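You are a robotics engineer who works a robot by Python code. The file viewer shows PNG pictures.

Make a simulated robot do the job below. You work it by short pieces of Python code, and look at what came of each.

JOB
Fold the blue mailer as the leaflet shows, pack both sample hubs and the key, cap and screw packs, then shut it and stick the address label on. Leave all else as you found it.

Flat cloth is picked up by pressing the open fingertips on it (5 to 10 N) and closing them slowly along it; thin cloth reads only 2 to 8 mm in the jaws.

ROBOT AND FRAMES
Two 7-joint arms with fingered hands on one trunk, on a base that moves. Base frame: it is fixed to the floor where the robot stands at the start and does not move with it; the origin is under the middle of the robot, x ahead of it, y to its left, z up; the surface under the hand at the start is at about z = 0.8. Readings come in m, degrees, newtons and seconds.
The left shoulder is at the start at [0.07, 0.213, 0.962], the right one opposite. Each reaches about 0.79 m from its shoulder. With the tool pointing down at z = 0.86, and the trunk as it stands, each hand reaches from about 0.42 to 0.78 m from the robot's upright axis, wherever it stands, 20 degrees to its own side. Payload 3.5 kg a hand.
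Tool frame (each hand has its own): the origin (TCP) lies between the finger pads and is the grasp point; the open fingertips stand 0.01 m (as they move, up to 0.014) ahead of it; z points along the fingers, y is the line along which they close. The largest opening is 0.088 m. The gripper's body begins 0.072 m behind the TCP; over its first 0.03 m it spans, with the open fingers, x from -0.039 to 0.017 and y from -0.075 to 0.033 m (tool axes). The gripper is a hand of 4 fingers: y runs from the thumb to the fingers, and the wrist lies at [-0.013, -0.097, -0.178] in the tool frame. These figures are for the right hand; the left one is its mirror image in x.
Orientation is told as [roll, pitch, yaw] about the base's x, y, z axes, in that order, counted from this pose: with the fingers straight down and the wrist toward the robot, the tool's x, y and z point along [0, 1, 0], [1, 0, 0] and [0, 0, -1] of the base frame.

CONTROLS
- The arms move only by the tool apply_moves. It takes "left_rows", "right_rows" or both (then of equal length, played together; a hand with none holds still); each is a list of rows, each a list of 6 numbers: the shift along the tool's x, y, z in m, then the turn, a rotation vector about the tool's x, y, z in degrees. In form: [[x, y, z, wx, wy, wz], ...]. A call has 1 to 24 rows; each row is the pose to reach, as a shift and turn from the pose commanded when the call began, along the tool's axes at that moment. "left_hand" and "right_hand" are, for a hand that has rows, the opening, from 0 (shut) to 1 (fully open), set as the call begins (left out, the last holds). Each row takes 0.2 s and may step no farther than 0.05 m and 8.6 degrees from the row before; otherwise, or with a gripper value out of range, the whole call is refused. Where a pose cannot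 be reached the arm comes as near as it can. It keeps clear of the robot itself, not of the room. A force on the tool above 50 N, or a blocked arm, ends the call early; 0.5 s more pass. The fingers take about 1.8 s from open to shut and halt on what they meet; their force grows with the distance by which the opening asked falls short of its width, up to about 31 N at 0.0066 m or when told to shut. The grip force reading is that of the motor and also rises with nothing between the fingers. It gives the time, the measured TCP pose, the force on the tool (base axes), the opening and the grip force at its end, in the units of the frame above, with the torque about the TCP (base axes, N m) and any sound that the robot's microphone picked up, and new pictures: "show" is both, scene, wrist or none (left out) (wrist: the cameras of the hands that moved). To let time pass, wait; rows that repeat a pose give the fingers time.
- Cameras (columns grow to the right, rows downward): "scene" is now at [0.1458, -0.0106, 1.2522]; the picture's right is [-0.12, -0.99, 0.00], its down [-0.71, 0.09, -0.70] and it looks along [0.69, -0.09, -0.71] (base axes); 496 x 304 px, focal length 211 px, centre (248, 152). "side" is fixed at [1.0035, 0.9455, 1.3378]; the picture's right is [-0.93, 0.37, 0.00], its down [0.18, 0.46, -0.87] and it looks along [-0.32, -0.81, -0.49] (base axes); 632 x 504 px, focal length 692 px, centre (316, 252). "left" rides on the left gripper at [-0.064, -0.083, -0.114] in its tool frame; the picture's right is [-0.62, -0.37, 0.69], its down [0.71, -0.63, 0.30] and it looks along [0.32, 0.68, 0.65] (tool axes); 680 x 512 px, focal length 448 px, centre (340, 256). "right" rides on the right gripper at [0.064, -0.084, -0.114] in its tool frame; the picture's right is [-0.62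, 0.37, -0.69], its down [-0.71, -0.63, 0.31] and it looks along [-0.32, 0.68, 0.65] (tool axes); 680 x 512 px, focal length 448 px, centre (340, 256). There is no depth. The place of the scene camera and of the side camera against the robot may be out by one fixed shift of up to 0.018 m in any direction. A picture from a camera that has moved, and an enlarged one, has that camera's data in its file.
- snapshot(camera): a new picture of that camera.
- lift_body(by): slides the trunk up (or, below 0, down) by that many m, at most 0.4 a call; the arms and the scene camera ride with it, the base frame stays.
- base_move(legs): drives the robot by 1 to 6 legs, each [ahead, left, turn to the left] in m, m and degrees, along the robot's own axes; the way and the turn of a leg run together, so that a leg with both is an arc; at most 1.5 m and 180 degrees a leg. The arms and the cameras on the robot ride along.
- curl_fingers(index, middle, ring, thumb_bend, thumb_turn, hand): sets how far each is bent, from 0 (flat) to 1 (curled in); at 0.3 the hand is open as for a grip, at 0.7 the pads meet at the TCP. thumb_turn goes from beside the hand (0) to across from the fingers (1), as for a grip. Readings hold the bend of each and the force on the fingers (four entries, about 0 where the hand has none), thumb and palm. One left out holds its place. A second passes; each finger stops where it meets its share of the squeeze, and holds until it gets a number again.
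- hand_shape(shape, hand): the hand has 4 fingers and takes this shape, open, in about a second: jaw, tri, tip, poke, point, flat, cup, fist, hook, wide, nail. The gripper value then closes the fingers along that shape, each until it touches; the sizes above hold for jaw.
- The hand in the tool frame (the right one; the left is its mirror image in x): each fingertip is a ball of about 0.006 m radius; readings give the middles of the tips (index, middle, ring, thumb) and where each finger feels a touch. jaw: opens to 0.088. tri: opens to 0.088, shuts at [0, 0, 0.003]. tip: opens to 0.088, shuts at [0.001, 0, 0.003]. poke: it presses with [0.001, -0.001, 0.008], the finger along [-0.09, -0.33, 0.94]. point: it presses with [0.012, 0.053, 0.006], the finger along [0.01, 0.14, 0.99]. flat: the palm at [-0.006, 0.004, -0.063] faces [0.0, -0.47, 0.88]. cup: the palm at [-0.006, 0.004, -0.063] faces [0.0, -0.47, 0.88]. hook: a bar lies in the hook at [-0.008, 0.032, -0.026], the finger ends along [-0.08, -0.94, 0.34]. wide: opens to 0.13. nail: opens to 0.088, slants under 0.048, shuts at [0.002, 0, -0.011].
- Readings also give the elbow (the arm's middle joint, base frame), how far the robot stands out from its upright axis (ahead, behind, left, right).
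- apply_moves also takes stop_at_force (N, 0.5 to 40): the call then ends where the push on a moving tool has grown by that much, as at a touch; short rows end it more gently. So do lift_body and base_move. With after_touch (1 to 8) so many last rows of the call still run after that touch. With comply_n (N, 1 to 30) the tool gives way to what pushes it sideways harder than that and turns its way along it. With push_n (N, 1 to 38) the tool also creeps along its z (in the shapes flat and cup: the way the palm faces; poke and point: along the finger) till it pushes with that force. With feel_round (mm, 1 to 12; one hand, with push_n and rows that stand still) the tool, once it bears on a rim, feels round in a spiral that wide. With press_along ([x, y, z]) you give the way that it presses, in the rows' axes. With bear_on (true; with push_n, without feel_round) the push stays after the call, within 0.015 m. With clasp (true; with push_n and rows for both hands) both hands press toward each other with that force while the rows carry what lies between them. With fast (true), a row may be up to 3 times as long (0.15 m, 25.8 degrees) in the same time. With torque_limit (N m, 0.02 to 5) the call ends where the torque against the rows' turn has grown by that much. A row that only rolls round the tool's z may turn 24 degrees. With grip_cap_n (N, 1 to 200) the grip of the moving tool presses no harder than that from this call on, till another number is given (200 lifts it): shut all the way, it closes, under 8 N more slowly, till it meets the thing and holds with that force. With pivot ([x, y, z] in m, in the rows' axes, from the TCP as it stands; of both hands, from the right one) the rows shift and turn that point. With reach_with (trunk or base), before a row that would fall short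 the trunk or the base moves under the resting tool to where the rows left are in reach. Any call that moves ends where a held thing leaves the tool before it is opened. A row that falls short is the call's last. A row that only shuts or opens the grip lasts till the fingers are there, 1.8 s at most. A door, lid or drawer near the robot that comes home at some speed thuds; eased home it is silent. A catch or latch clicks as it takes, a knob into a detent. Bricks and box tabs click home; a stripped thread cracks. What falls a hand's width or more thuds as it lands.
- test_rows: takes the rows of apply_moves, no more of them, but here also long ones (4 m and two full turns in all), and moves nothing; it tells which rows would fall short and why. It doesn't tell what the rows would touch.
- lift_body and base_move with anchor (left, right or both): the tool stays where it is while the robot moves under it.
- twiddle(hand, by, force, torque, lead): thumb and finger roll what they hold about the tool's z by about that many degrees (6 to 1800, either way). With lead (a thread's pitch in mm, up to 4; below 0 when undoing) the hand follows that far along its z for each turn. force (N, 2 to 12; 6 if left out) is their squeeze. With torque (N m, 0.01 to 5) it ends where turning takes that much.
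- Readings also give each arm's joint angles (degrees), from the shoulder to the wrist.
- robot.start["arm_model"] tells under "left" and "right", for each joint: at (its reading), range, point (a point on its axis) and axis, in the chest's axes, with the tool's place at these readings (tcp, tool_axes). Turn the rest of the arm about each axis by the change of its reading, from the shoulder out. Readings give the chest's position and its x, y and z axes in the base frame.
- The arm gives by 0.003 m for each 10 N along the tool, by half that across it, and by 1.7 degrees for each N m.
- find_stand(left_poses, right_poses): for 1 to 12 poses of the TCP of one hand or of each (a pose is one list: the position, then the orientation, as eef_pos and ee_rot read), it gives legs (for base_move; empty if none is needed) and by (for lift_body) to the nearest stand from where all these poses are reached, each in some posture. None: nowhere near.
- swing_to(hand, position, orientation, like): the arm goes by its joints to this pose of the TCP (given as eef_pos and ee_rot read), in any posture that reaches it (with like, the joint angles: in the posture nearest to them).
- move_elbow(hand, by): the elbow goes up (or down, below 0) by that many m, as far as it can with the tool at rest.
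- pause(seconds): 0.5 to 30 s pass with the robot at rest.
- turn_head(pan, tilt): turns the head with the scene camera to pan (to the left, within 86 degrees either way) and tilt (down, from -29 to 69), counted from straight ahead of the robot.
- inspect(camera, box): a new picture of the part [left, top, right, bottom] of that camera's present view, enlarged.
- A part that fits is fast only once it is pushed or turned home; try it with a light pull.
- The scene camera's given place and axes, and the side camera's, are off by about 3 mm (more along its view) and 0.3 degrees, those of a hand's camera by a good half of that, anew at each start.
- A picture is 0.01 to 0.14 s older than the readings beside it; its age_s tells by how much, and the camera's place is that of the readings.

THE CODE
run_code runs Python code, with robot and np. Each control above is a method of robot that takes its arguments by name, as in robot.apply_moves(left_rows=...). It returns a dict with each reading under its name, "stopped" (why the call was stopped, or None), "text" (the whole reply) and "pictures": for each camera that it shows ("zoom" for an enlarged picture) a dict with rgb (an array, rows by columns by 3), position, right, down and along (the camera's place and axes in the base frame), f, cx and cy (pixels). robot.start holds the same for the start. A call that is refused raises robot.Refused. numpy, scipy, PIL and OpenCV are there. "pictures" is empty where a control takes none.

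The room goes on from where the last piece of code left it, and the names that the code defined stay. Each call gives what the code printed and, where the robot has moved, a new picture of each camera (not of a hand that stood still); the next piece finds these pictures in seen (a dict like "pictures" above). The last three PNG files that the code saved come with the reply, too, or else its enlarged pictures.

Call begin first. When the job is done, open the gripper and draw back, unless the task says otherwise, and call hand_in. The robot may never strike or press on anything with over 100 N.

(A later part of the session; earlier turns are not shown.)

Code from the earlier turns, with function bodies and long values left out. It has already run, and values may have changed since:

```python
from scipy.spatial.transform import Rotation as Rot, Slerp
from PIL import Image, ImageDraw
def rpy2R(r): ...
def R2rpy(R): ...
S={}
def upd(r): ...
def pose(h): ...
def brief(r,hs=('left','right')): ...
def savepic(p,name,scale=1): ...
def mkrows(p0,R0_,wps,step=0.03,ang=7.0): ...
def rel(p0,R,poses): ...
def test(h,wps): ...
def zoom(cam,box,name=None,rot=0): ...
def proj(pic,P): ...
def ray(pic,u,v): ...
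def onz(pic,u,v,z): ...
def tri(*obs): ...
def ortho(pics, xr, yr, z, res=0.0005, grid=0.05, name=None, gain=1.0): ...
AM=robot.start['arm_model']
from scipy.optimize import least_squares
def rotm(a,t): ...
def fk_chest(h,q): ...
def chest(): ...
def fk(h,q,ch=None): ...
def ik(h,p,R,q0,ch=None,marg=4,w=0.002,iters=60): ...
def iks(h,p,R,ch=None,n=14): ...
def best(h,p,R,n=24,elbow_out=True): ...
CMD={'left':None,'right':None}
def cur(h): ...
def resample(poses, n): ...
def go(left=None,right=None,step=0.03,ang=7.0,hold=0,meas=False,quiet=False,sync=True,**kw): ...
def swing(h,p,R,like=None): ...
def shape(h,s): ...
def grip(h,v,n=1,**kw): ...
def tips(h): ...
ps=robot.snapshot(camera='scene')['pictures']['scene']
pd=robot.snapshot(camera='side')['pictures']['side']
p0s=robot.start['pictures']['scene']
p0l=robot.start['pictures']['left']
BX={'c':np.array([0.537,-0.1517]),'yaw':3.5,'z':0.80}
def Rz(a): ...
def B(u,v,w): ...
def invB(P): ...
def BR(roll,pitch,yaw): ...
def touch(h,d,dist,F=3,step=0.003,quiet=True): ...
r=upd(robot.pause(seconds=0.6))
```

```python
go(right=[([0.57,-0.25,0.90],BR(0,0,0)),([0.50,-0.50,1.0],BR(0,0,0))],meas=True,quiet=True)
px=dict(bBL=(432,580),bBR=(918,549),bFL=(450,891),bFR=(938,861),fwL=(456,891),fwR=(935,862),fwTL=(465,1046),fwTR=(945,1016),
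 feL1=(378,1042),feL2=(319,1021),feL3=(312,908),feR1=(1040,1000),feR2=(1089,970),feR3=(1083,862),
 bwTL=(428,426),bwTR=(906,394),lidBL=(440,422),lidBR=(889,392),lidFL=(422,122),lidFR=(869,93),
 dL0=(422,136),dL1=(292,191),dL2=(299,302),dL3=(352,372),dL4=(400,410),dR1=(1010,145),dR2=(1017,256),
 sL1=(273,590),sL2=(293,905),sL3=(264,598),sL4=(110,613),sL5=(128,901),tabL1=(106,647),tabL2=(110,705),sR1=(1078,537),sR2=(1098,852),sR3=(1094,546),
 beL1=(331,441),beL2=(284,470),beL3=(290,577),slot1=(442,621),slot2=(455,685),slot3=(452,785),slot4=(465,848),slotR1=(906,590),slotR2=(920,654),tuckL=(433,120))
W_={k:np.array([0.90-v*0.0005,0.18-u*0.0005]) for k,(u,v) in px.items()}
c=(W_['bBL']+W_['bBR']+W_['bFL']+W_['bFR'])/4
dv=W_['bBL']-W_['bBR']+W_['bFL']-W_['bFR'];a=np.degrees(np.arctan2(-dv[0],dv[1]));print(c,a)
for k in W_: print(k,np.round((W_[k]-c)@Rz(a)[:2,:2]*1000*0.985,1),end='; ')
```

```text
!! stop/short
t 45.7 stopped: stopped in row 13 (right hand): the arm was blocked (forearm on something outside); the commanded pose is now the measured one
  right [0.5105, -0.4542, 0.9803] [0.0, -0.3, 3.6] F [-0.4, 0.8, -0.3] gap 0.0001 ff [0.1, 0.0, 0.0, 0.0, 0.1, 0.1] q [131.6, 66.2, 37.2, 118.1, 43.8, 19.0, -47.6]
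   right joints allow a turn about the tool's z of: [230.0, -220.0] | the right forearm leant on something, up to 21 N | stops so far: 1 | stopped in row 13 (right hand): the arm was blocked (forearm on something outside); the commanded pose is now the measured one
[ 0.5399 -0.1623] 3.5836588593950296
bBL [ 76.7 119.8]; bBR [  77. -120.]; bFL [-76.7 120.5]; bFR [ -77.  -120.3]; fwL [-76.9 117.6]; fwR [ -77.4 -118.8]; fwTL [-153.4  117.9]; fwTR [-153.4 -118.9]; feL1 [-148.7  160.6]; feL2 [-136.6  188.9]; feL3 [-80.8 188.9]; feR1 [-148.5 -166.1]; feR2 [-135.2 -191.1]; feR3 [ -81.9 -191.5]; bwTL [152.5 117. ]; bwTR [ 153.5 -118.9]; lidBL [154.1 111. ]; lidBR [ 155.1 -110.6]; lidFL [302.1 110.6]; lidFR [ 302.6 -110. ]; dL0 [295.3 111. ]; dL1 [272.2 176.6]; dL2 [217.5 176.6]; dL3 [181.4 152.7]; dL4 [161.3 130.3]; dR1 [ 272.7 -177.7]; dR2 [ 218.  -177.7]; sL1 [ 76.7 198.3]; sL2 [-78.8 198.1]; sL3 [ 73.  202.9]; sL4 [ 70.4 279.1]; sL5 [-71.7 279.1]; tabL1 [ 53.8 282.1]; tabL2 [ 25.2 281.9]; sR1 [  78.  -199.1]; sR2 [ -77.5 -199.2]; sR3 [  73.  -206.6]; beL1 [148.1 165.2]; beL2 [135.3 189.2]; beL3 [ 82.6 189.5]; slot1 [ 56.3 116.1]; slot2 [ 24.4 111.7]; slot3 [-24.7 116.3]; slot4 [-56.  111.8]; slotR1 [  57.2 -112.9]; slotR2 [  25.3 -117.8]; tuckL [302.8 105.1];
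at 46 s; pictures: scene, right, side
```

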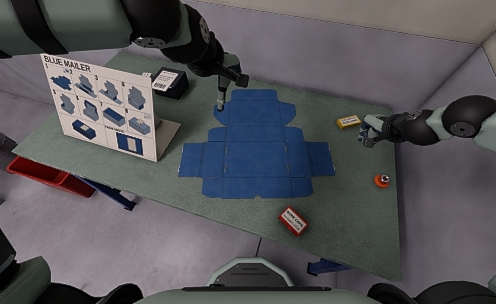

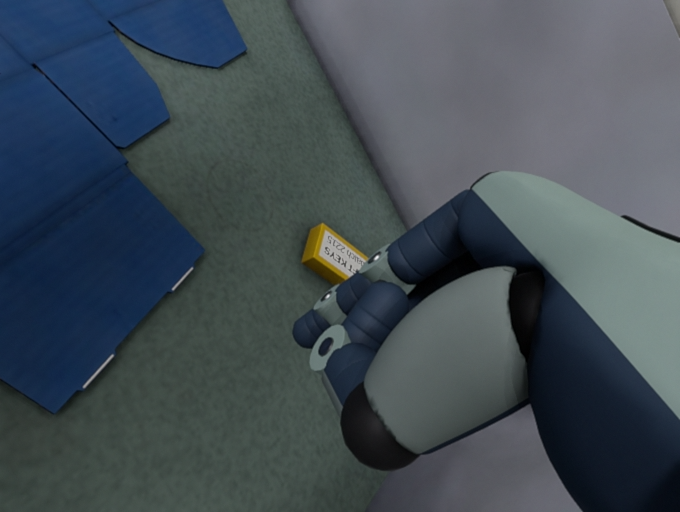

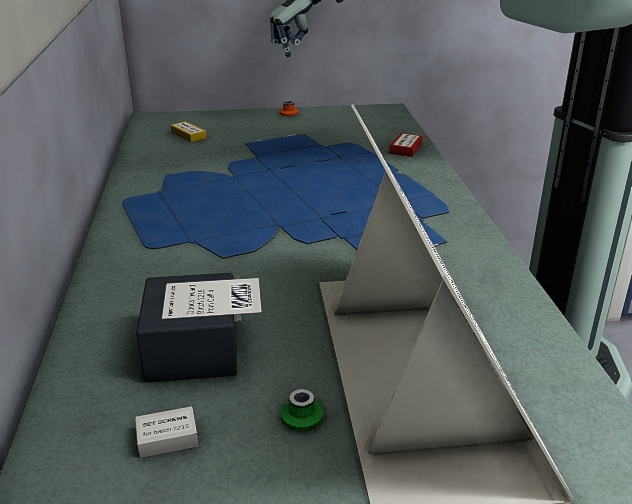

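```python
print(S['right_elbow'],S['stands out'])
_,_,pts,_=fk('right',S['right_joint angles']);print(pts)
tn=np.array([np.sin(np.radians(15.2)),np.cos(np.radians(15.2)),0]) # along table to the left
tf=np.array([np.cos(np.radians(15.2)),-np.sin(np.radians(15.2)),0])
print('table right end',tn@[0.1635,-0.5795,0],tn@[0.8188,-0.7584,0],'elbow',tn@S['right_elbow'],'back edge',tf@[0.8188,-0.7584,0],tf@[1.1162,0.3524,0],'front',tf@[0.1635,-0.5795,0])
go(right=[([0.54,-0.36,0.97],BR(0,0,0))],meas=True)
print(S['right_elbow'])
r=upd(robot.turn_head(pan=-50,tilt=50))
pw=r['pictures']['scene'];savepic(pw,'a.png',2)
```

```text
[0.2172, -0.6238, 1.2876] [0.566, 0.265, 0.368, 0.552]
[[ 0.0838 -0.3026  1.2198]
 [ 0.0875 -0.37    1.2197]
 [ 0.1187 -0.4495  1.2434]
 [ 0.2181 -0.6263  1.2918]
 [ 0.3843 -0.4936  1.2229]
 [ 0.412  -0.4744  1.1589]
 [ 0.4454 -0.4723  1.1152]]
table right end -0.5163591278389231 -0.5171880099366609 elbow -0.545029799651032 back edge 0.9889997787551603 0.9847559445769533 front 0.309718825868604
t 46.9 stopped: None
  right [0.54, -0.3589, 0.9708] [0.0, -0.3, 3.5] F [0.6, 0.6, 0.0] gap 0.0001 ff [0.0, 0.0, 0.0, 0.0, 0.0, 0.0] q [122.1, 44.3, 43.0, 114.6, 42.8, 22.4, -28.3]
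   right joints allow a turn about the tool's z of: [230.0, -230.0] | the right forearm leant on something, up to 4 N | stops so far: 1
[0.2983, -0.5494, 1.3195]
at 48 s; pictures: scene, right, side, a.png
```

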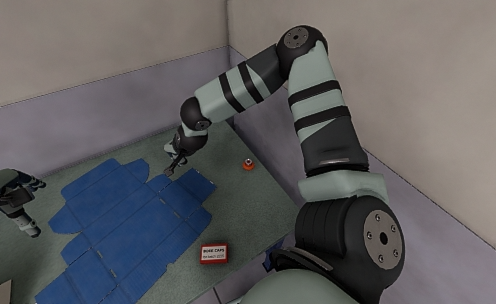

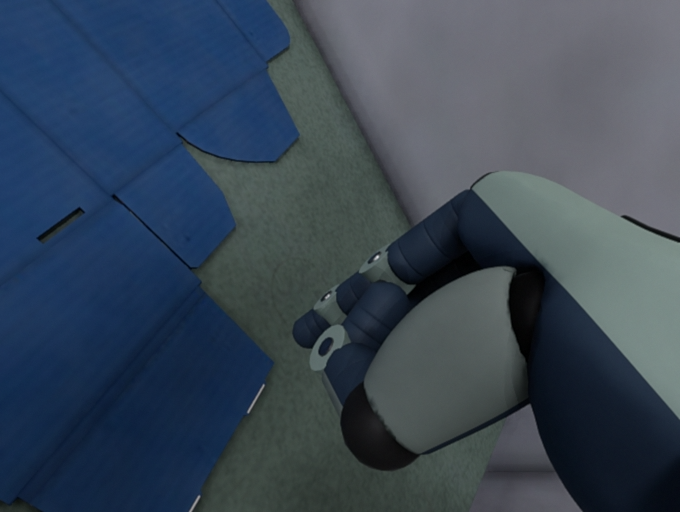

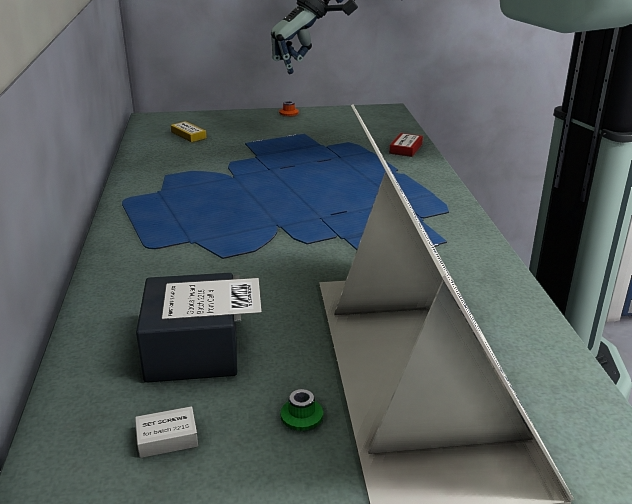

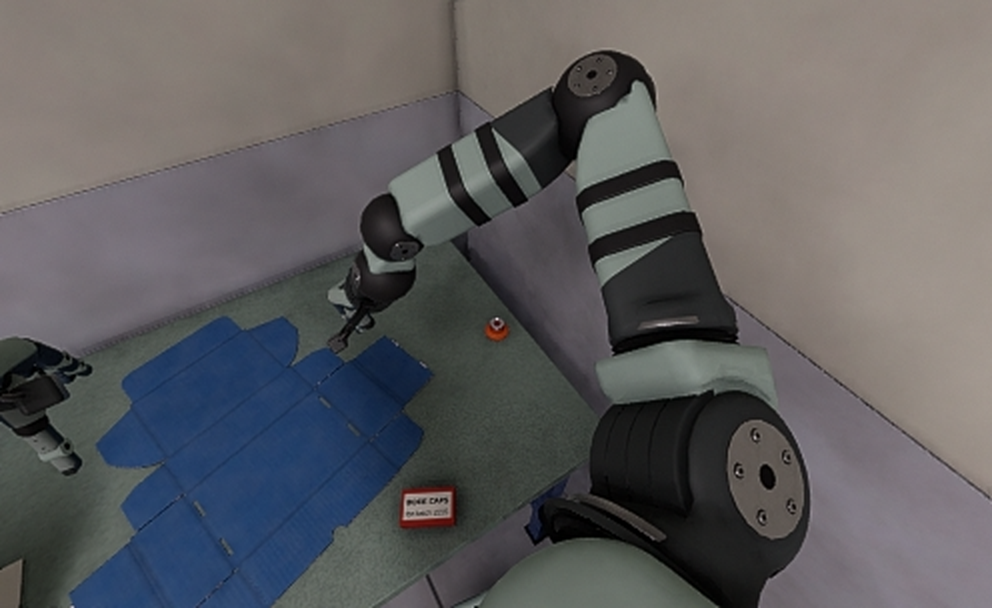

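```python
r=upd(robot.base_move(legs=[[0.0,0.065,0.0]]));CMD['left']=CMD['right']=None
r=upd(robot.turn_head(pan=-8,tilt=58));print(S['robot x, y, heading'])
LT=np.array([0.6484,0.1693,1.0664]);LB=np.array([0.5027,0.2097,0.80])
LEAF=np.array([LB+(LT-LB)*a+tn*b for a in np.linspace(0,1,20) for b in np.linspace(0,0.46,28)])
LEAF=np.vstack([LEAF,[LB+tf*a+tn*b for a in np.linspace(0,0.19,10) for b in np.linspace(0,0.46,20)]])
def spheres(h,q):
    p,R,pts,_=fk(h,q);sx=1 if h=='right' else -1;out=[]
    for a,b,rad in((pts[1],pts[3],0.052),(pts[3],pts[4],0.048),(pts[4],pts[6],0.04)):
        out+=[(a+(b-a)*t,rad) for t in np.linspace(0,1,7)]
    for loc,rad in(([-0.013,-0.07,-0.14],0.035),([-0.01,-0.035,-0.105],0.033),([-0.01,0.005,-0.075],0.03),([0.064,-0.084,-0.122],0.024),([0.03,-0.09,-0.15],0.02),([0,0,-0.03],0.02)):
        out.append((p+R@(np.array(loc)*[sx,1,1]),rad))
    return out
def clear(h,q):
    sp=spheres(h,q);C=np.array([c for c,_ in sp]);r=np.array([x for _,x in sp])
    d={'rwall':(C@tn+0.59-r).min(),'bwall':(1.0-C@tf-r).min(),
       'leaf':(np.linalg.norm(C[:,None]-LEAF[None],axis=2).min(1)-r).min(),'table':np.where(C@tf>0.27,C[:,2]-0.80-r,1)[:-1].min()}
    return d
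def simpath(h,wps,q0=None,start=None,verbose=True):
    q=np.array(S[h+'_joint angles'] if q0 is None else q0,float);p,R=start or cur(h)
    worst={};me=0;rg=np.array(AM[h]['range']);mm=999;qs=[]
    for a,A in mkrows(p,R,[(np.array(a,float),b) for a,b in wps],0.03,8):
        q,e,an=ik(h,a,A,q,marg=1);me=max(me,e+an*0.002);mm=min(mm,np.min(np.minimum(q-rg[:,0],rg[:,1]-q)));qs.append(q)
        for k,v in clear(h,q).items(): worst[k]=min(worst.get(k,9),v)
    if verbose: print(h,'sim err %.3f jointmargin %.0f'%(me,mm),{k:round(float(v),3) for k,v in worst.items()},np.round(q))
    return me,worst,q
_go=go
def go(left=None,right=None,check=True,**kw):
    if check:
        for h,w in(('left',left),('right',right)):
            if w:
                if kw.get('meas'): CMD[h]=None
                me,worst,q=simpath(h,w,verbose=False)
                if min(worst['rwall'],worst['bwall'],worst['leaf'])<0.025 or worst['table']<0.0 or me>0.006:
                    simpath(h,w);raise RuntimeError('clearance/reach '+h)
    return _go(left=left,right=right,**kw)
# ---- fold model (mm, flat coords u,v ; hinge at mid thickness)
def mir(P): return [(u,-v) for u,v in P]
PAN={'base':(None,None,[(-77,120),(77,120),(77,-120),(-77,-120)]),
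 'F':('base',((-77,0),(0,1)),[(-77,118),(-153.4,118),(-153.4,10),(-143,5),(-143,-5),(-153.4,-10),(-153.4,-118),(-77,-118)]),
 'K':('base',((77,0),(0,-1)),[(77,118),(153.4,118),(153.4,-118),(77,-118)]),
 'lid':('K',((153.4,0),(0,-1)),[(153.4,110.5),(302.4,110.5),(302.4,-110.5),(153.4,-110.5)]),
 'T':('lid',((302.4,0),(0,-1)),[(302.4,105),(356,104),(369,97),(373,86),(373,-86),(369,-97),(356,-104),(302.4,-105)])}
for s,sg in(('L',1),('R',-1)):
    f=(lambda P:P) if sg==1 else mir
    PAN['Fe'+s]=('F',((0,118*sg),(sg,0)),f([(-80,118),(-81,190),(-136,190),(-148.6,163),(-152,118)]))
    PAN['Ke'+s]=('K',((0,118*sg),(sg,0)),f([(80,118),(81,190),(136,190),(148.6,163),(152,118)]))
    PAN['S'+s]=('base',((0,120*sg),(sg,0)),f([(-78,120),(-78,198.5),(78,198.5),(78,120)]))
    PAN['P'+s]=('S'+s,((0,198.5*sg),(sg,0)),f([(-73,198.5),(-73,205),(73,205),(73,198.5)]))
    PAN['I'+s]=('P'+s,((0,205*sg),(sg,0)),f([(-73,205),(-71,279),(-54,279),(-54,282),(-25,282),(-25,279),(25,279),(25,282),(54,282),(54,279),(71,279),(73,205)]))
    PAN['D'+s]=('lid',((0,110.5*sg),(sg,0)),f([(155,110.5),(161,130),(181,153),(218,177),(272.5,177),(295.5,110.5)]))
ANG={k:0.0 for k in PAN}
def ptf(k,A):
    par,hg,_=PAN[k]
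    if par is None: return np.eye(3),np.zeros(3)
    Rp,tp=ptf(par,A);o=np.r_[hg[0],0]/1000;Rk=rotm(np.r_[hg[1],0],np.radians(A.get(k,0)))
    return Rp@Rk,Rp@(o-Rk@o)+tp
def pb(k,u,v,w=0,A=None):
    """point of panel k (flat mm; w along inner normal) in box frame (m)"""
    R,t=ptf(k,{**ANG,**(A or {})});return R@np.array([u,v,w])/1000+t+[0,0,0.0015]
def pw_(k,u,v,w=0,A=None): return B(*pb(k,u,v,w,A))
def overlay(pic,name=None,A=None,scale=2,gain=1.4,keys=None,pts=()):
    im=Image.fromarray(np.clip(pic['rgb']*float(gain),0,255).astype(np.uint8));im=im.resize((int(im.width*scale),int(im.height*scale)),Image.BICUBIC);d=ImageDraw.Draw(im)
    for k in (PAN if keys is None else keys):
        P=np.array([pw_(k,u,v,1.5,A) for u,v in PAN[k][2]])
        if np.any((P-pic['position'])@pic['along']<0.01): continue
        uv=proj(pic,P)*scale;d.line([tuple(x) for x in uv]+[tuple(uv[0])],fill=(255,230,0),width=1)
    for P in pts:
        u,v=proj(pic,P)*scale;d.ellipse([u-3,v-3,u+3,v+3],outline=(255,0,0))
    if name: im.save(name)
    return im
BX.update(c=np.array([0.537,-0.1517]),yaw=3.58)
pl=robot.snapshot(camera='left')['pictures']['left'];pr=robot.snapshot(camera='right')['pictures']['right']
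overlay(pl,'a.png',pts=tips('left'),scale=1.6);overlay(pr,'b.png',pts=tips('right'),scale=1.6)
zs=zoom('scene',[150,80,350,215]);overlay(zs,'c.png',pts=np.vstack([tips('left'),tips('right')]),scale=2.4)
```

```text
[0.0007, -0.0995, 3.3]
at 52 s; pictures: scene, right, left, side, a.png, b.png, c.png
```

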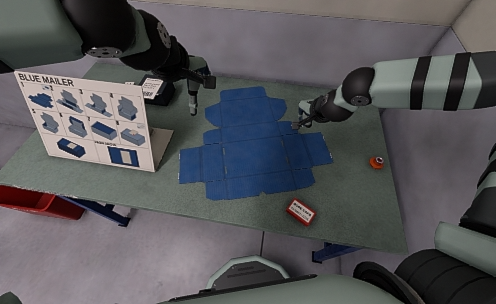

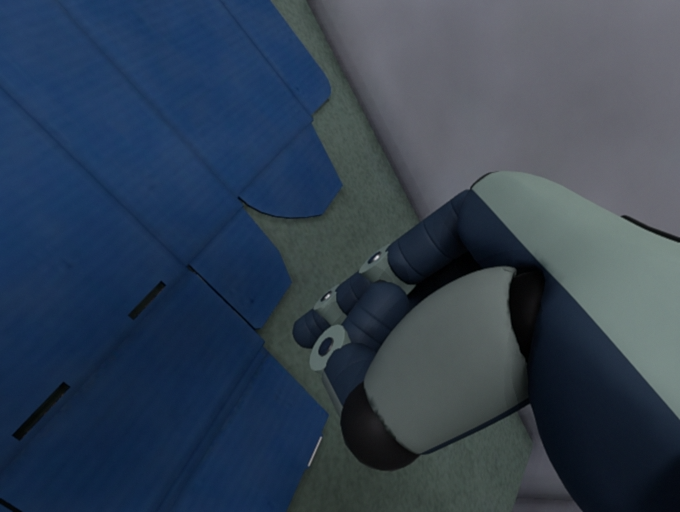

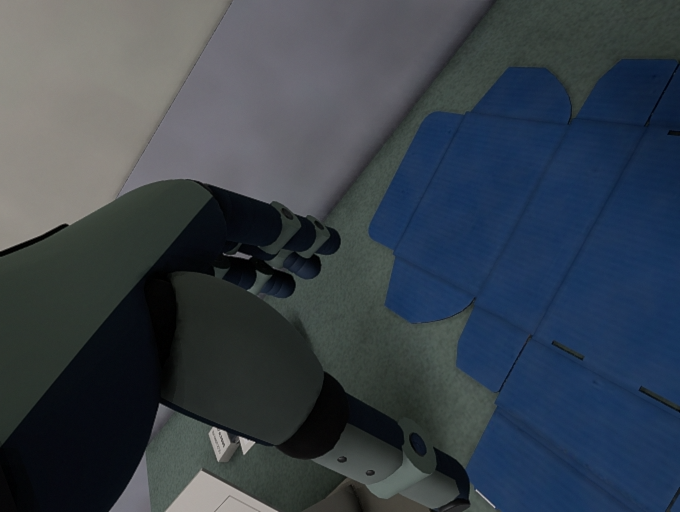

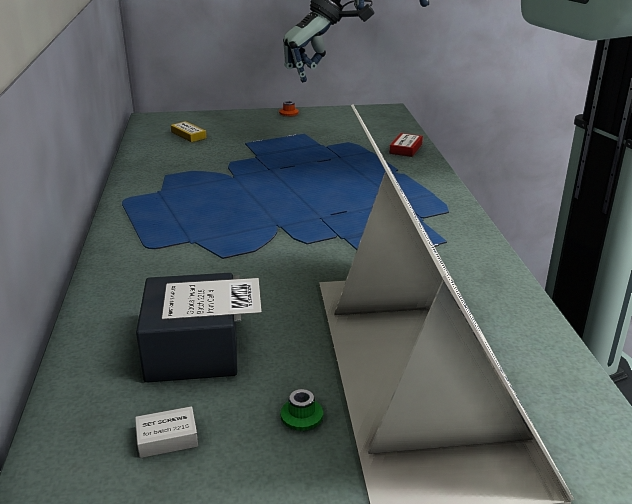

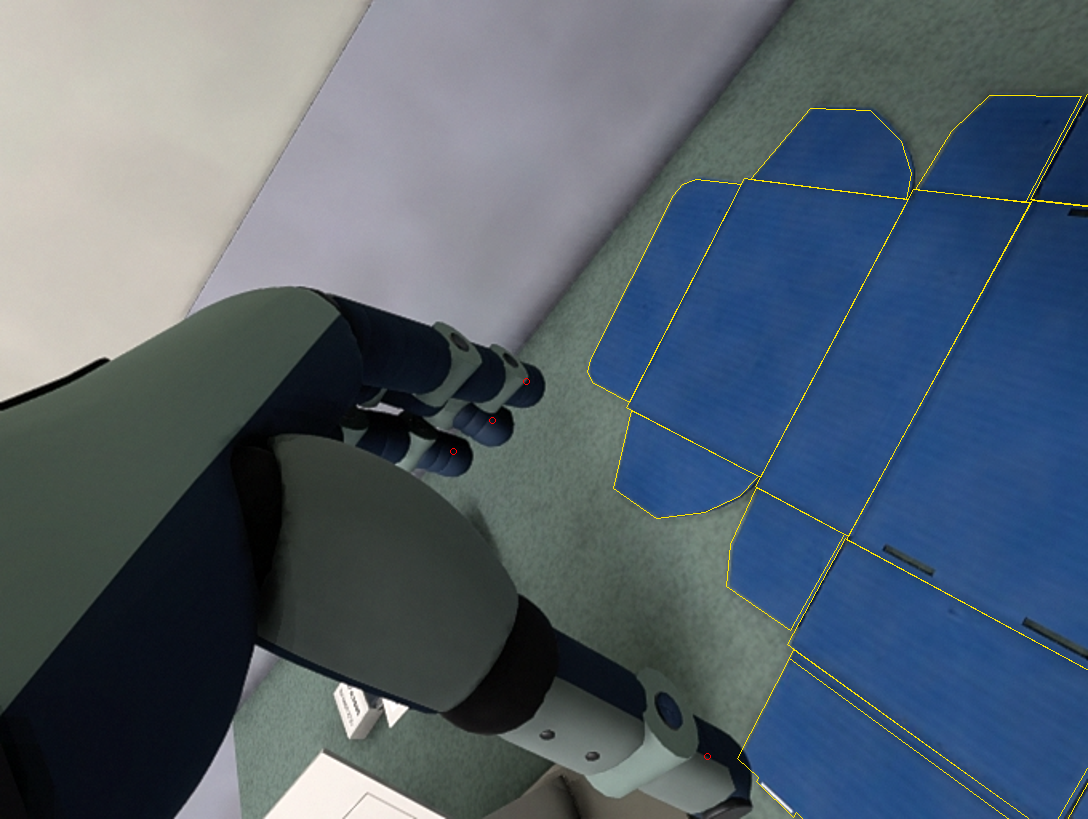

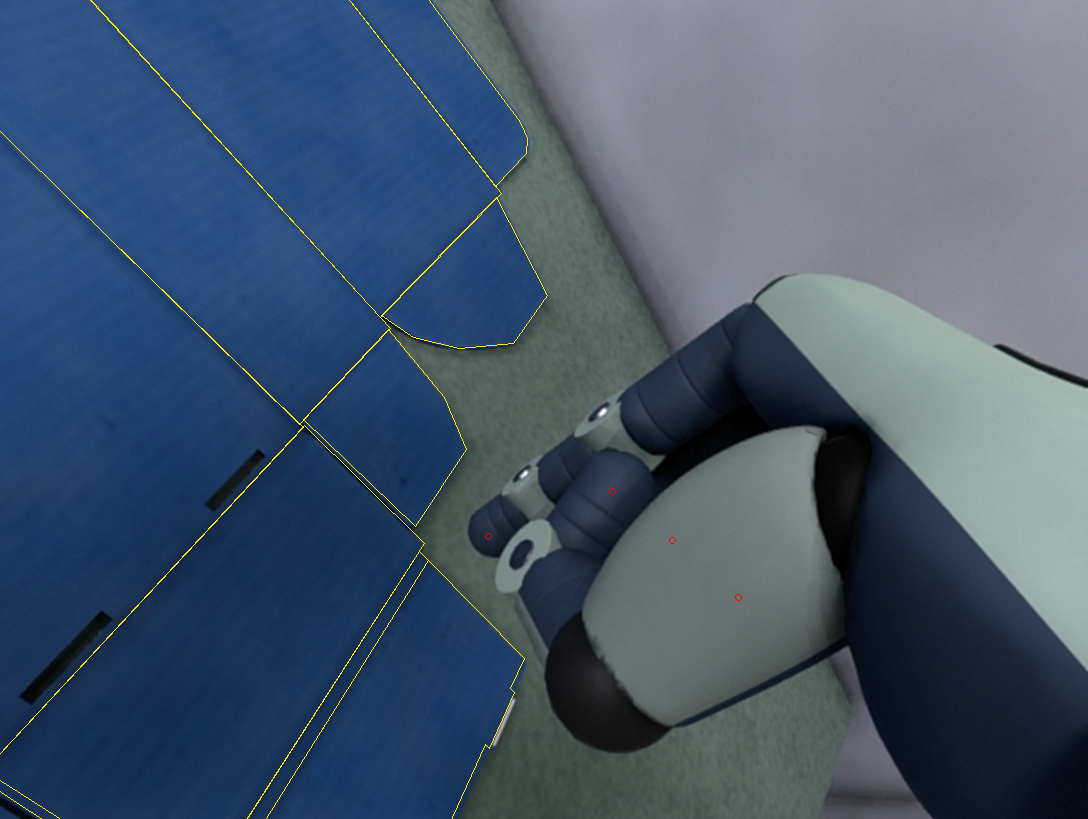

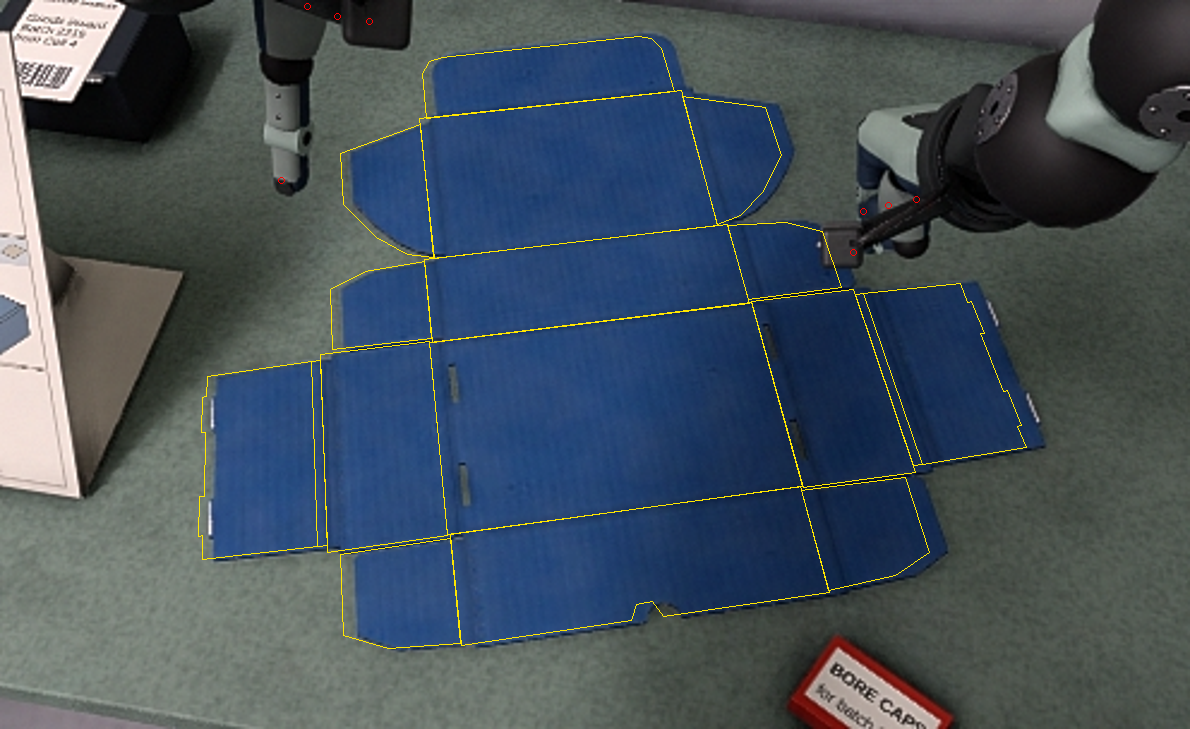

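```python
cor=[(('FeL',-136,190),(357,637)),(('FeR',-136,-190),(947,553)),(('DL',272.5,177),(351,153)),(('DR',272.5,-177),(779,104)),(('IL',-71,279),(214,558)),(('IR',-71,-279),(1044,446)),(('IL',71,279),(218,376)),(('IR',71,-279),(977,282))]
def fitshift(pic,cor,sc):
    def f(x):
        q=dict(pic);q['position']=pic['position']+x
        return np.concatenate([proj(q,pw_(*k,1.5))*sc-uv for k,uv in cor])
    s=least_squares(f,np.zeros(3));return s.x,np.round(s.fun,1)
SH={'left':np.zeros(3),'right':np.zeros(3)}
SH['scene'],e=fitshift(zs,cor,2.4);print(SH['scene'],e)
SH['side']=np.zeros(3)
def fix(pic,cam):
    q=dict(pic);q['position']=np.array(pic['position'])+SH[cam];return q
def snap(cam): return fix(robot.snapshot(camera=cam)['pictures'][cam],cam)
def zm(cam,box): return fix(zoom(cam,box),cam)
def zat(cam,P,w):
    pic=snap(cam);u,v=proj(pic,P);H,W=pic['rgb'].shape[:2];hh=w*H/W
    u=np.clip(u,w/2,W-w/2);v=np.clip(v,hh/2,H-hh/2)
    return zm(cam,[u-w/2,v-hh/2,u+w/2,v+hh/2])
zd=zm('side',[110,100,460,300]);overlay(zd,'a.png',scale=2)
overlay(fix(zs,'scene'),'b.png',scale=2.4)
```

```text
[ 0.0035  0.0094 -0.0058] [ 0.2 -0.8  0.9 -0.7  0.1 -1.6 -0.2  0.7 -0.1  1.6 -0.1  1.2  0.2 -0.6 -1.1  0.1]
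at 52 s; pictures: a.png, b.png
```

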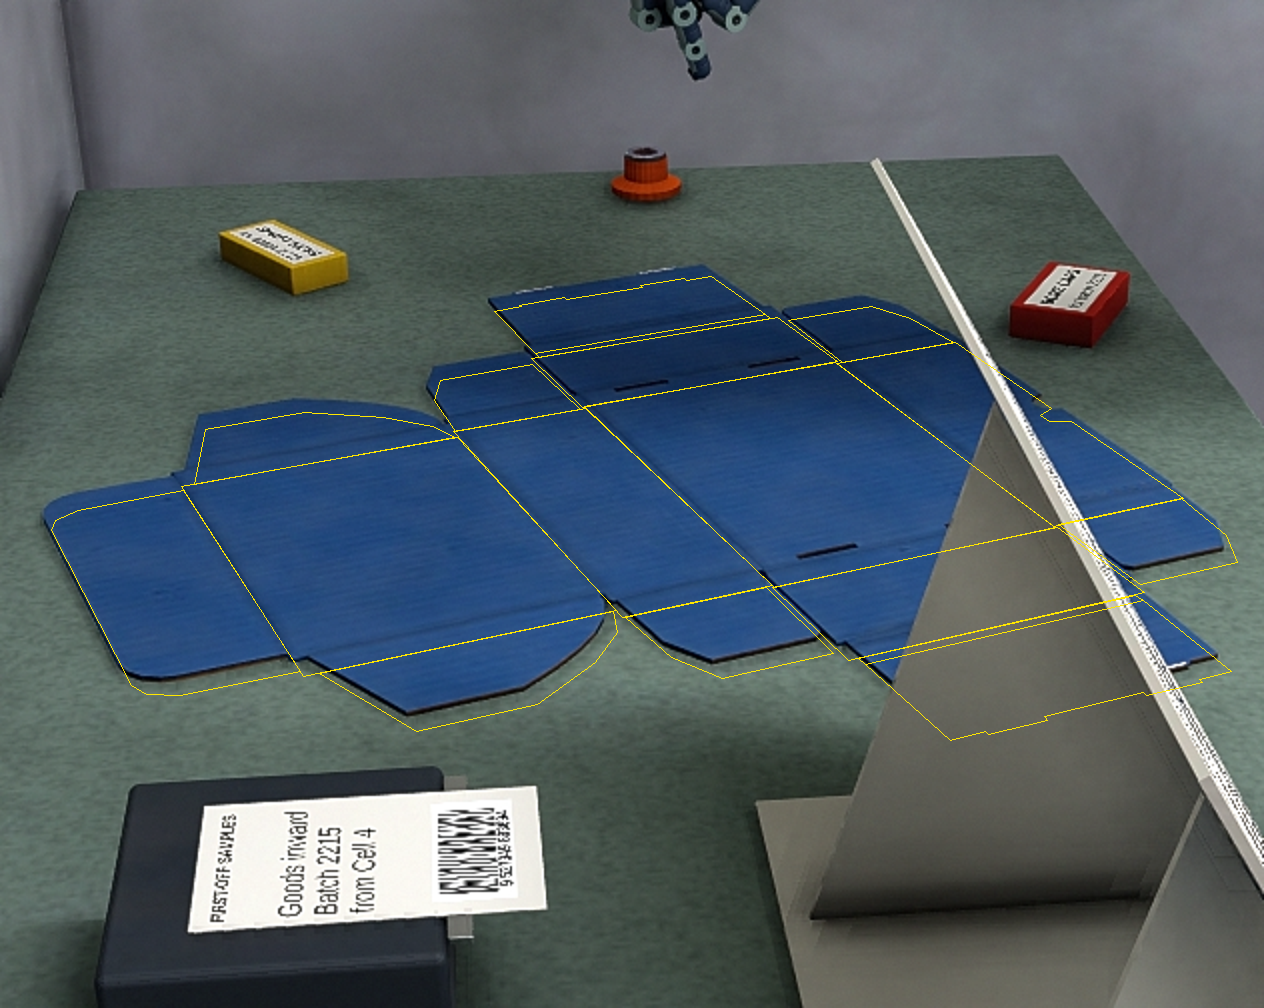

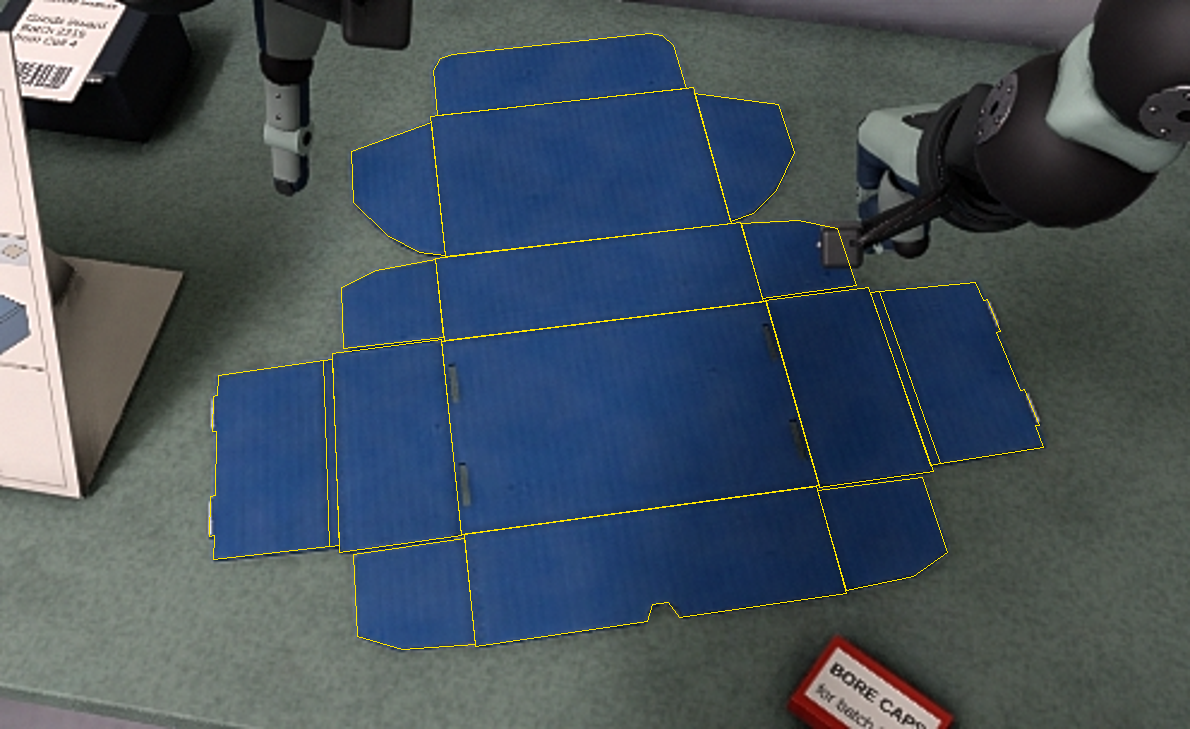

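```python
cor=[(('DL',272.5,177),(407,711)),(('DL',218,177),(522,688)),(('KeL',136,190),(712,660)),(('FeL',-136,190),(1223,547)),(('IR',71,-279),(488,297)),(('IR',-71,-279),(703,265)),(('DR',272.5,-177),(199,414))]
SH['side'],e=fitshift(zd,cor,2);print(SH['side'],e)
shape('right','nail');r=grip('right',0.5,3);print(S['right_fingertips'],S['right_finger_gap'])
TH=np.array(S['right_fingertips'][3])
def at(P,R,off): return (np.array(P)-R@np.array(off),R)
RL=BR(0,0,-75)
simpath('left',[(B(0,0.06,0.15),RL),(B(0,0.06,0.01),RL)])
RR=BR(0,-8,0)
simpath('right',[at(B(-0.17,-0.05,0.06),RR,TH),at(B(-0.17,-0.05,0.006),RR,TH),at(B(-0.12,-0.05,0.06),RR,TH),at(B(-0.03,-0.05,0.05),RR,TH)])
print(test('right',[at(B(-0.17,-0.05,0.06),RR,TH),at(B(-0.17,-0.05,0.006),RR,TH),at(B(-0.12,-0.05,0.06),RR,TH),at(B(-0.03,-0.05,0.05),RR,TH)]))
```

```text
[-0.0018  0.0103 -0.0044] [-1.   0.9  3.9 -2.5 -1.8  0.3  0.8 -1.  -1.2  1.8 -0.3 -0.4 -0.9  1.4]
[[0.001, 0.0276, -0.0109], [-0.0083, -0.0028, -0.0391], [-0.0214, -0.0063, -0.0454], [0.0007, -0.0294, -0.0104]] 0.0446
left sim err 0.000 jointmargin 29 {'rwall': 0.613, 'bwall': 0.42, 'leaf': 0.149, 'table': 0.055} [ 88.   6.  43.  67.   6. -16. -87.]
right sim err 0.000 jointmargin 9 {'rwall': 0.155, 'bwall': 0.39, 'leaf': 0.338, 'table': 0.045} [104.  13.  28. 103.  24.  42.  -9.]
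every row is in reach
right fingertips at the last pose, as now bent (base frame): [[0.566, -0.199, 0.858], [0.532, -0.211, 0.881], [0.529, -0.224, 0.888], [0.51, -0.203, 0.85]]
at 55 s; pictures: scene, right, side
```

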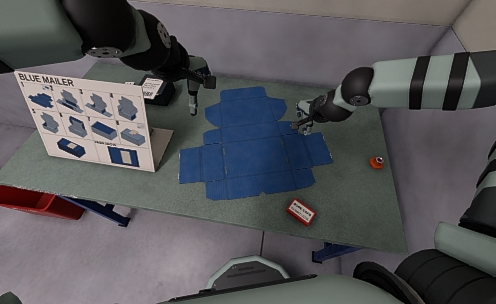

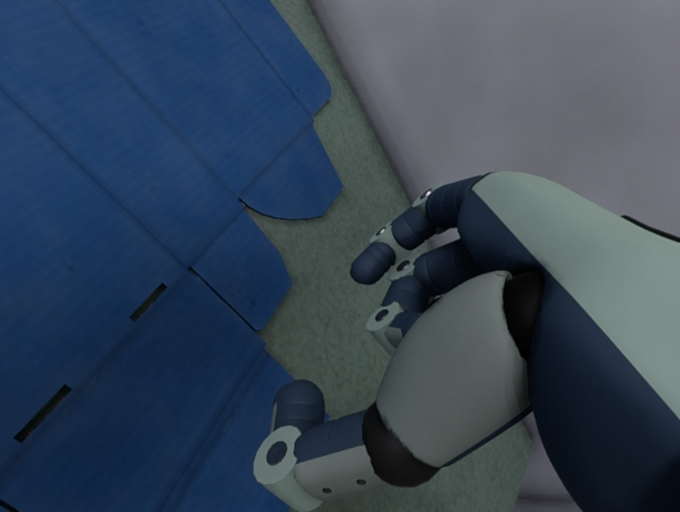

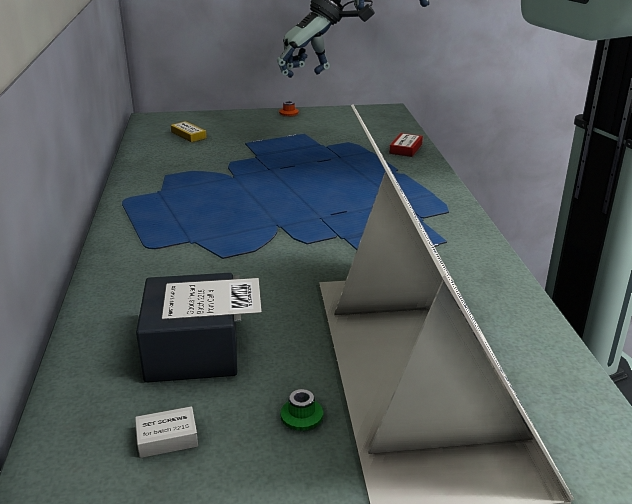

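```python
RL=BR(0,0,-85)
go(left=[(B(0,0.065,0.14),RL),(B(0,0.065,0.022),RL)],right=[at(B(-0.10,-0.10,0.15),RR,TH),at(B(-0.167,-0.05,0.03),RR,TH)],meas=True,left_hand=0.75)
r=touch('left',[0,0,-1],0.02,F=2.5,step=0.002,quiet=False)
def press(h,F,n=6,bear=True,**kw):
    r=upd(robot.apply_moves(**{h+'_rows':[[0]*6]*n},push_n=F,bear_on=bear,**kw));CMD[h]=None;brief(r,(h,));return r
press('left',7)
print(invB(tips('left')))
go(right=[at(B(-0.167,-0.05,0.014),RR,TH)],meas=True,quiet=True)
r=touch('right',[0,0,-1],0.015,F=2,step=0.001,quiet=False)
print(invB(tips('right')))
z=zat('right',tips('right')[3],200);savepic(z,'a.png')
z=zat('left',tips('right')[3],200);savepic(z,'b.png')
```

```text
t 58.9 stopped: None
  left [0.5339, -0.0848, 0.8218] [0.2, -0.2, -81.3] F [-0.8, -0.7, 0.5] gap 0.0649 ff [0.1, 0.0, 0.1, 0.1, 0.1, 0.1] q [90.1, 6.1, 40.4, 65.2, 3.5, -24.9, -92.2]
  right [0.4044, -0.2115, 0.8243] [-0.2, -8.1, 3.8] F [1.1, 0.0, 0.2] gap 0.0444 ff [0.1, 0.0, 0.0, 0.0, 0.0, 0.0] q [88.4, 22.9, 44.7, 125.3, 57.9, 71.0, 8.9]
   left joints allow a turn about the tool's z of: [40.0, -130.0] | right joints allow a turn about the tool's z of: [0.0, 0.0] | stops so far: 1
t 60.9 stopped: stopped in row 7 (left hand): the force on the tool changed by as much as was asked; the commanded pose now lies on the row's line, as far along as the tool got
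  left [0.534, -0.0848, 0.8136] [0.3, -0.3, -81.3] F [-0.2, 0.1, 1.0] gap 0.065 ff [0.1, 0.7, 0.1, 0.0, 0.0, 0.0] q [88.5, 5.3, 40.1, 63.0, 2.9, -25.3, -92.4]
   left joints allow a turn about the tool's z of: [30.0, -120.0] | stops so far: 1 | stopped in row 7 (left hand): the force on the tool changed by as much as was asked; the commanded pose now lies on the row's line, as far along as the tool got
t 62.4 stopped: None
  left [0.5351, -0.0861, 0.8124] [0.5, -0.8, -81.4] F [-2.4, 0.7, 8.6] gap 0.0647 ff [0.0, 6.2, 0.0, 0.0, 1.5, 0.0] q [88.0, 5.2, 40.1, 62.4, 2.4, -25.5, -92.5]
   left joints allow a turn about the tool's z of: [30.0, -120.0] | stops so far: 1
[[ 0.0007  0.0266  0.0102]
 [ 0.0142  0.0277  0.0103]
 [ 0.0285  0.0288  0.0126]
 [-0.0012  0.1057  0.0098]]
t 65.8 stopped: stopped in row 11 (right hand): the force on the tool changed by as much as was asked; the commanded pose now lies on the row's line, as far along as the tool got
  right [0.4062, -0.2111, 0.7999] [-0.2, -8.1, 3.8] F [0.7, -0.1, 0.9] gap 0.0443 ff [0.0, 0.0, 0.1, 0.0, 0.6, 0.0] q [90.0, 17.1, 35.0, 121.2, 43.0, 70.4, 4.4]
   right joints allow a turn about the tool's z of: [0.0, 0.0] | stops so far: 1 | stopped in row 11 (right hand): the force on the tool changed by as much as was asked; the commanded pose now lies on the row's line, as far along as the tool got
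[[-0.1085 -0.05    0.0146]
 [-0.1425 -0.0593  0.0382]
 [-0.1468 -0.0724  0.044 ]
 [-0.1645 -0.0515  0.0072]]
at 66 s; pictures: scene, right, left, side, a.png, b.png
```

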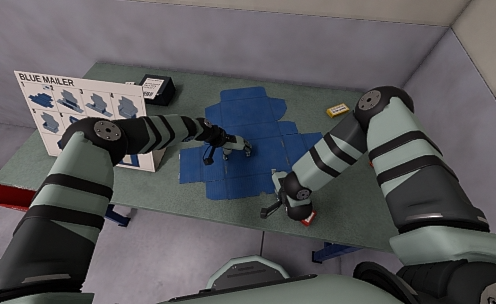

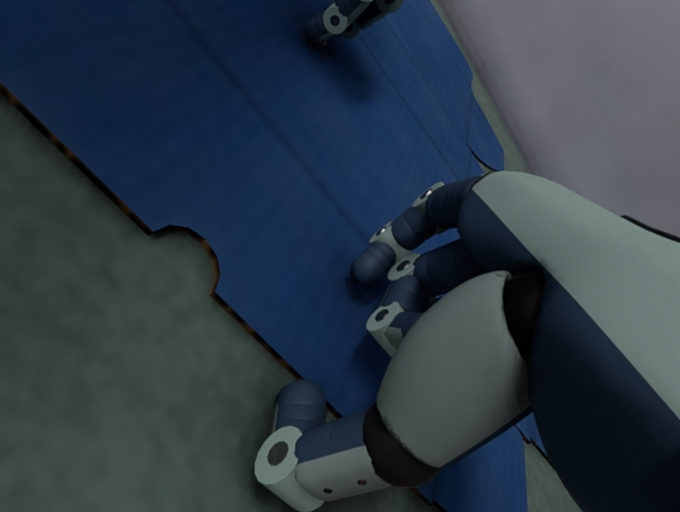

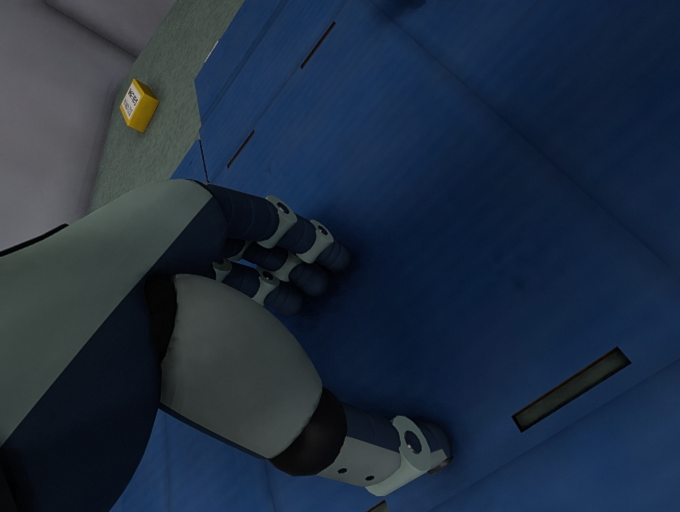

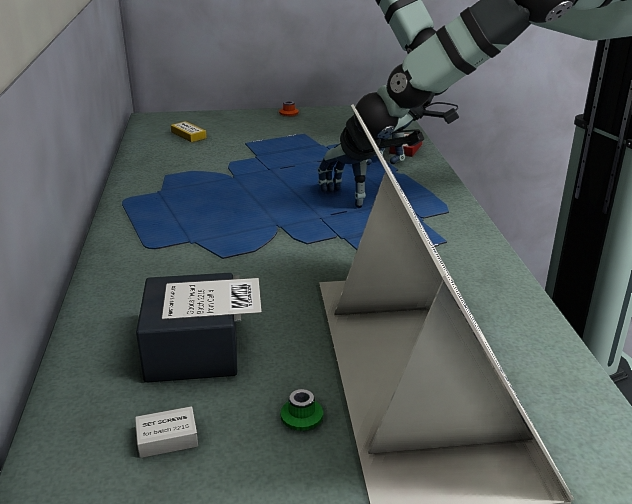

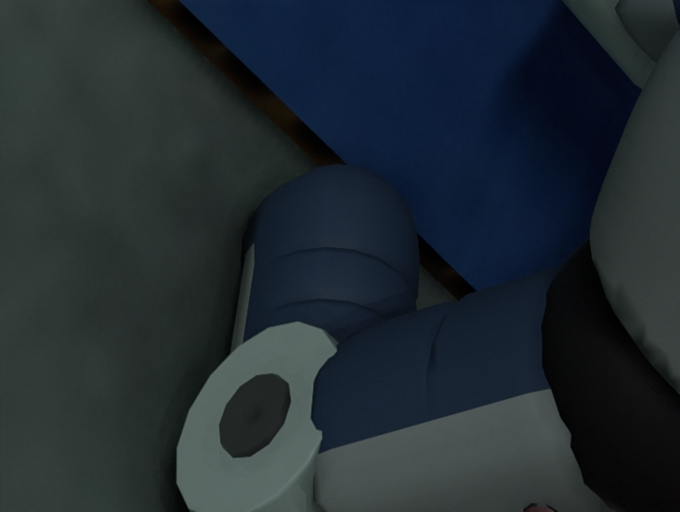

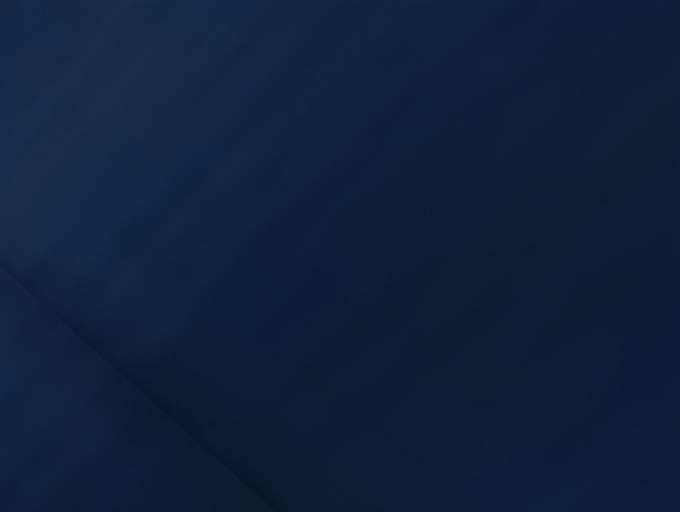

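```python
def bdir(d): return Rz(BX['yaw'])@np.array(d,float)
def nudge(h,d,n=2,hold=2,tip=None,**kw):
    p,R=cur(h);d=bdir(d)
    ps=[(p+d*i/n,R) for i in range(1,n+1)];ps+=[ps[-1]]*hold
    r=upd(robot.apply_moves(**{h+'_rows':rel(p,R,ps)},**kw))
    CMD[h]=None if (r['stopped'] or 'push_n' in kw) else ps[-1]
    F=np.array(r.get(h+'_mean force',r[h+'_contact_force']))@Rz(BX['yaw'])
    t=invB(tips(h))
    ex=[l for l in r['text'].split('\n') if not any(l.startswith(k) for k in ('left_','right_','clock','trunk travel','robot x','stands out','chest','head pan','stops so far')) and 'joints allow' not in l]
    print(h[0],'tip',np.round((t[tip] if tip is not None else t[[0,3]].ravel())*1000,1),'F',np.round(F,1),r[h+'_finger forces'],' | '.join(ex))
    return r
nudge('right',[0,0,-0.0005],tip=3)
for i in range(5):
    r=nudge('right',[0.002,0,0],tip=3)
    if abs(r['right_mean force'][0])>4: break
z=zat('right',tips('right')[3],260);savepic(z,'a.png')
```

```text
r tip [-164.3  -50.3    6.8] F [-0.   0.3  1.3] [0.0, 0.0, 0.1, 0.0, 0.7, 0.0] 
r tip [-163.9  -51.     7.5] F [0.1 0.3 1.9] [0.0, 0.1, 0.0, 0.1, 1.8, 0.0] 
r tip [-160.3  -51.9    7.5] F [-0.1 -0.3  2. ] [0.0, 0.0, 0.0, 0.1, 2.0, 0.0] 
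r tip [-159.6  -49.7    4.7] F [-1.7  0.2  2.4] [0.0, 0.0, 0.0, 0.2, 2.8, 0.0] 
r tip [-159.1  -50.7    7.1] F [-2.9  0.4  3.8] [0.0, 0.1, 0.0, 0.0, 5.0, 0.0] 
r tip [-157.6  -51.4    7. ] F [-3.9 -0.6  2.1] [0.0, 0.0, 0.0, 0.1, 4.4, 0.1]
at 72 s; pictures: scene, right, left, side, a.png
```

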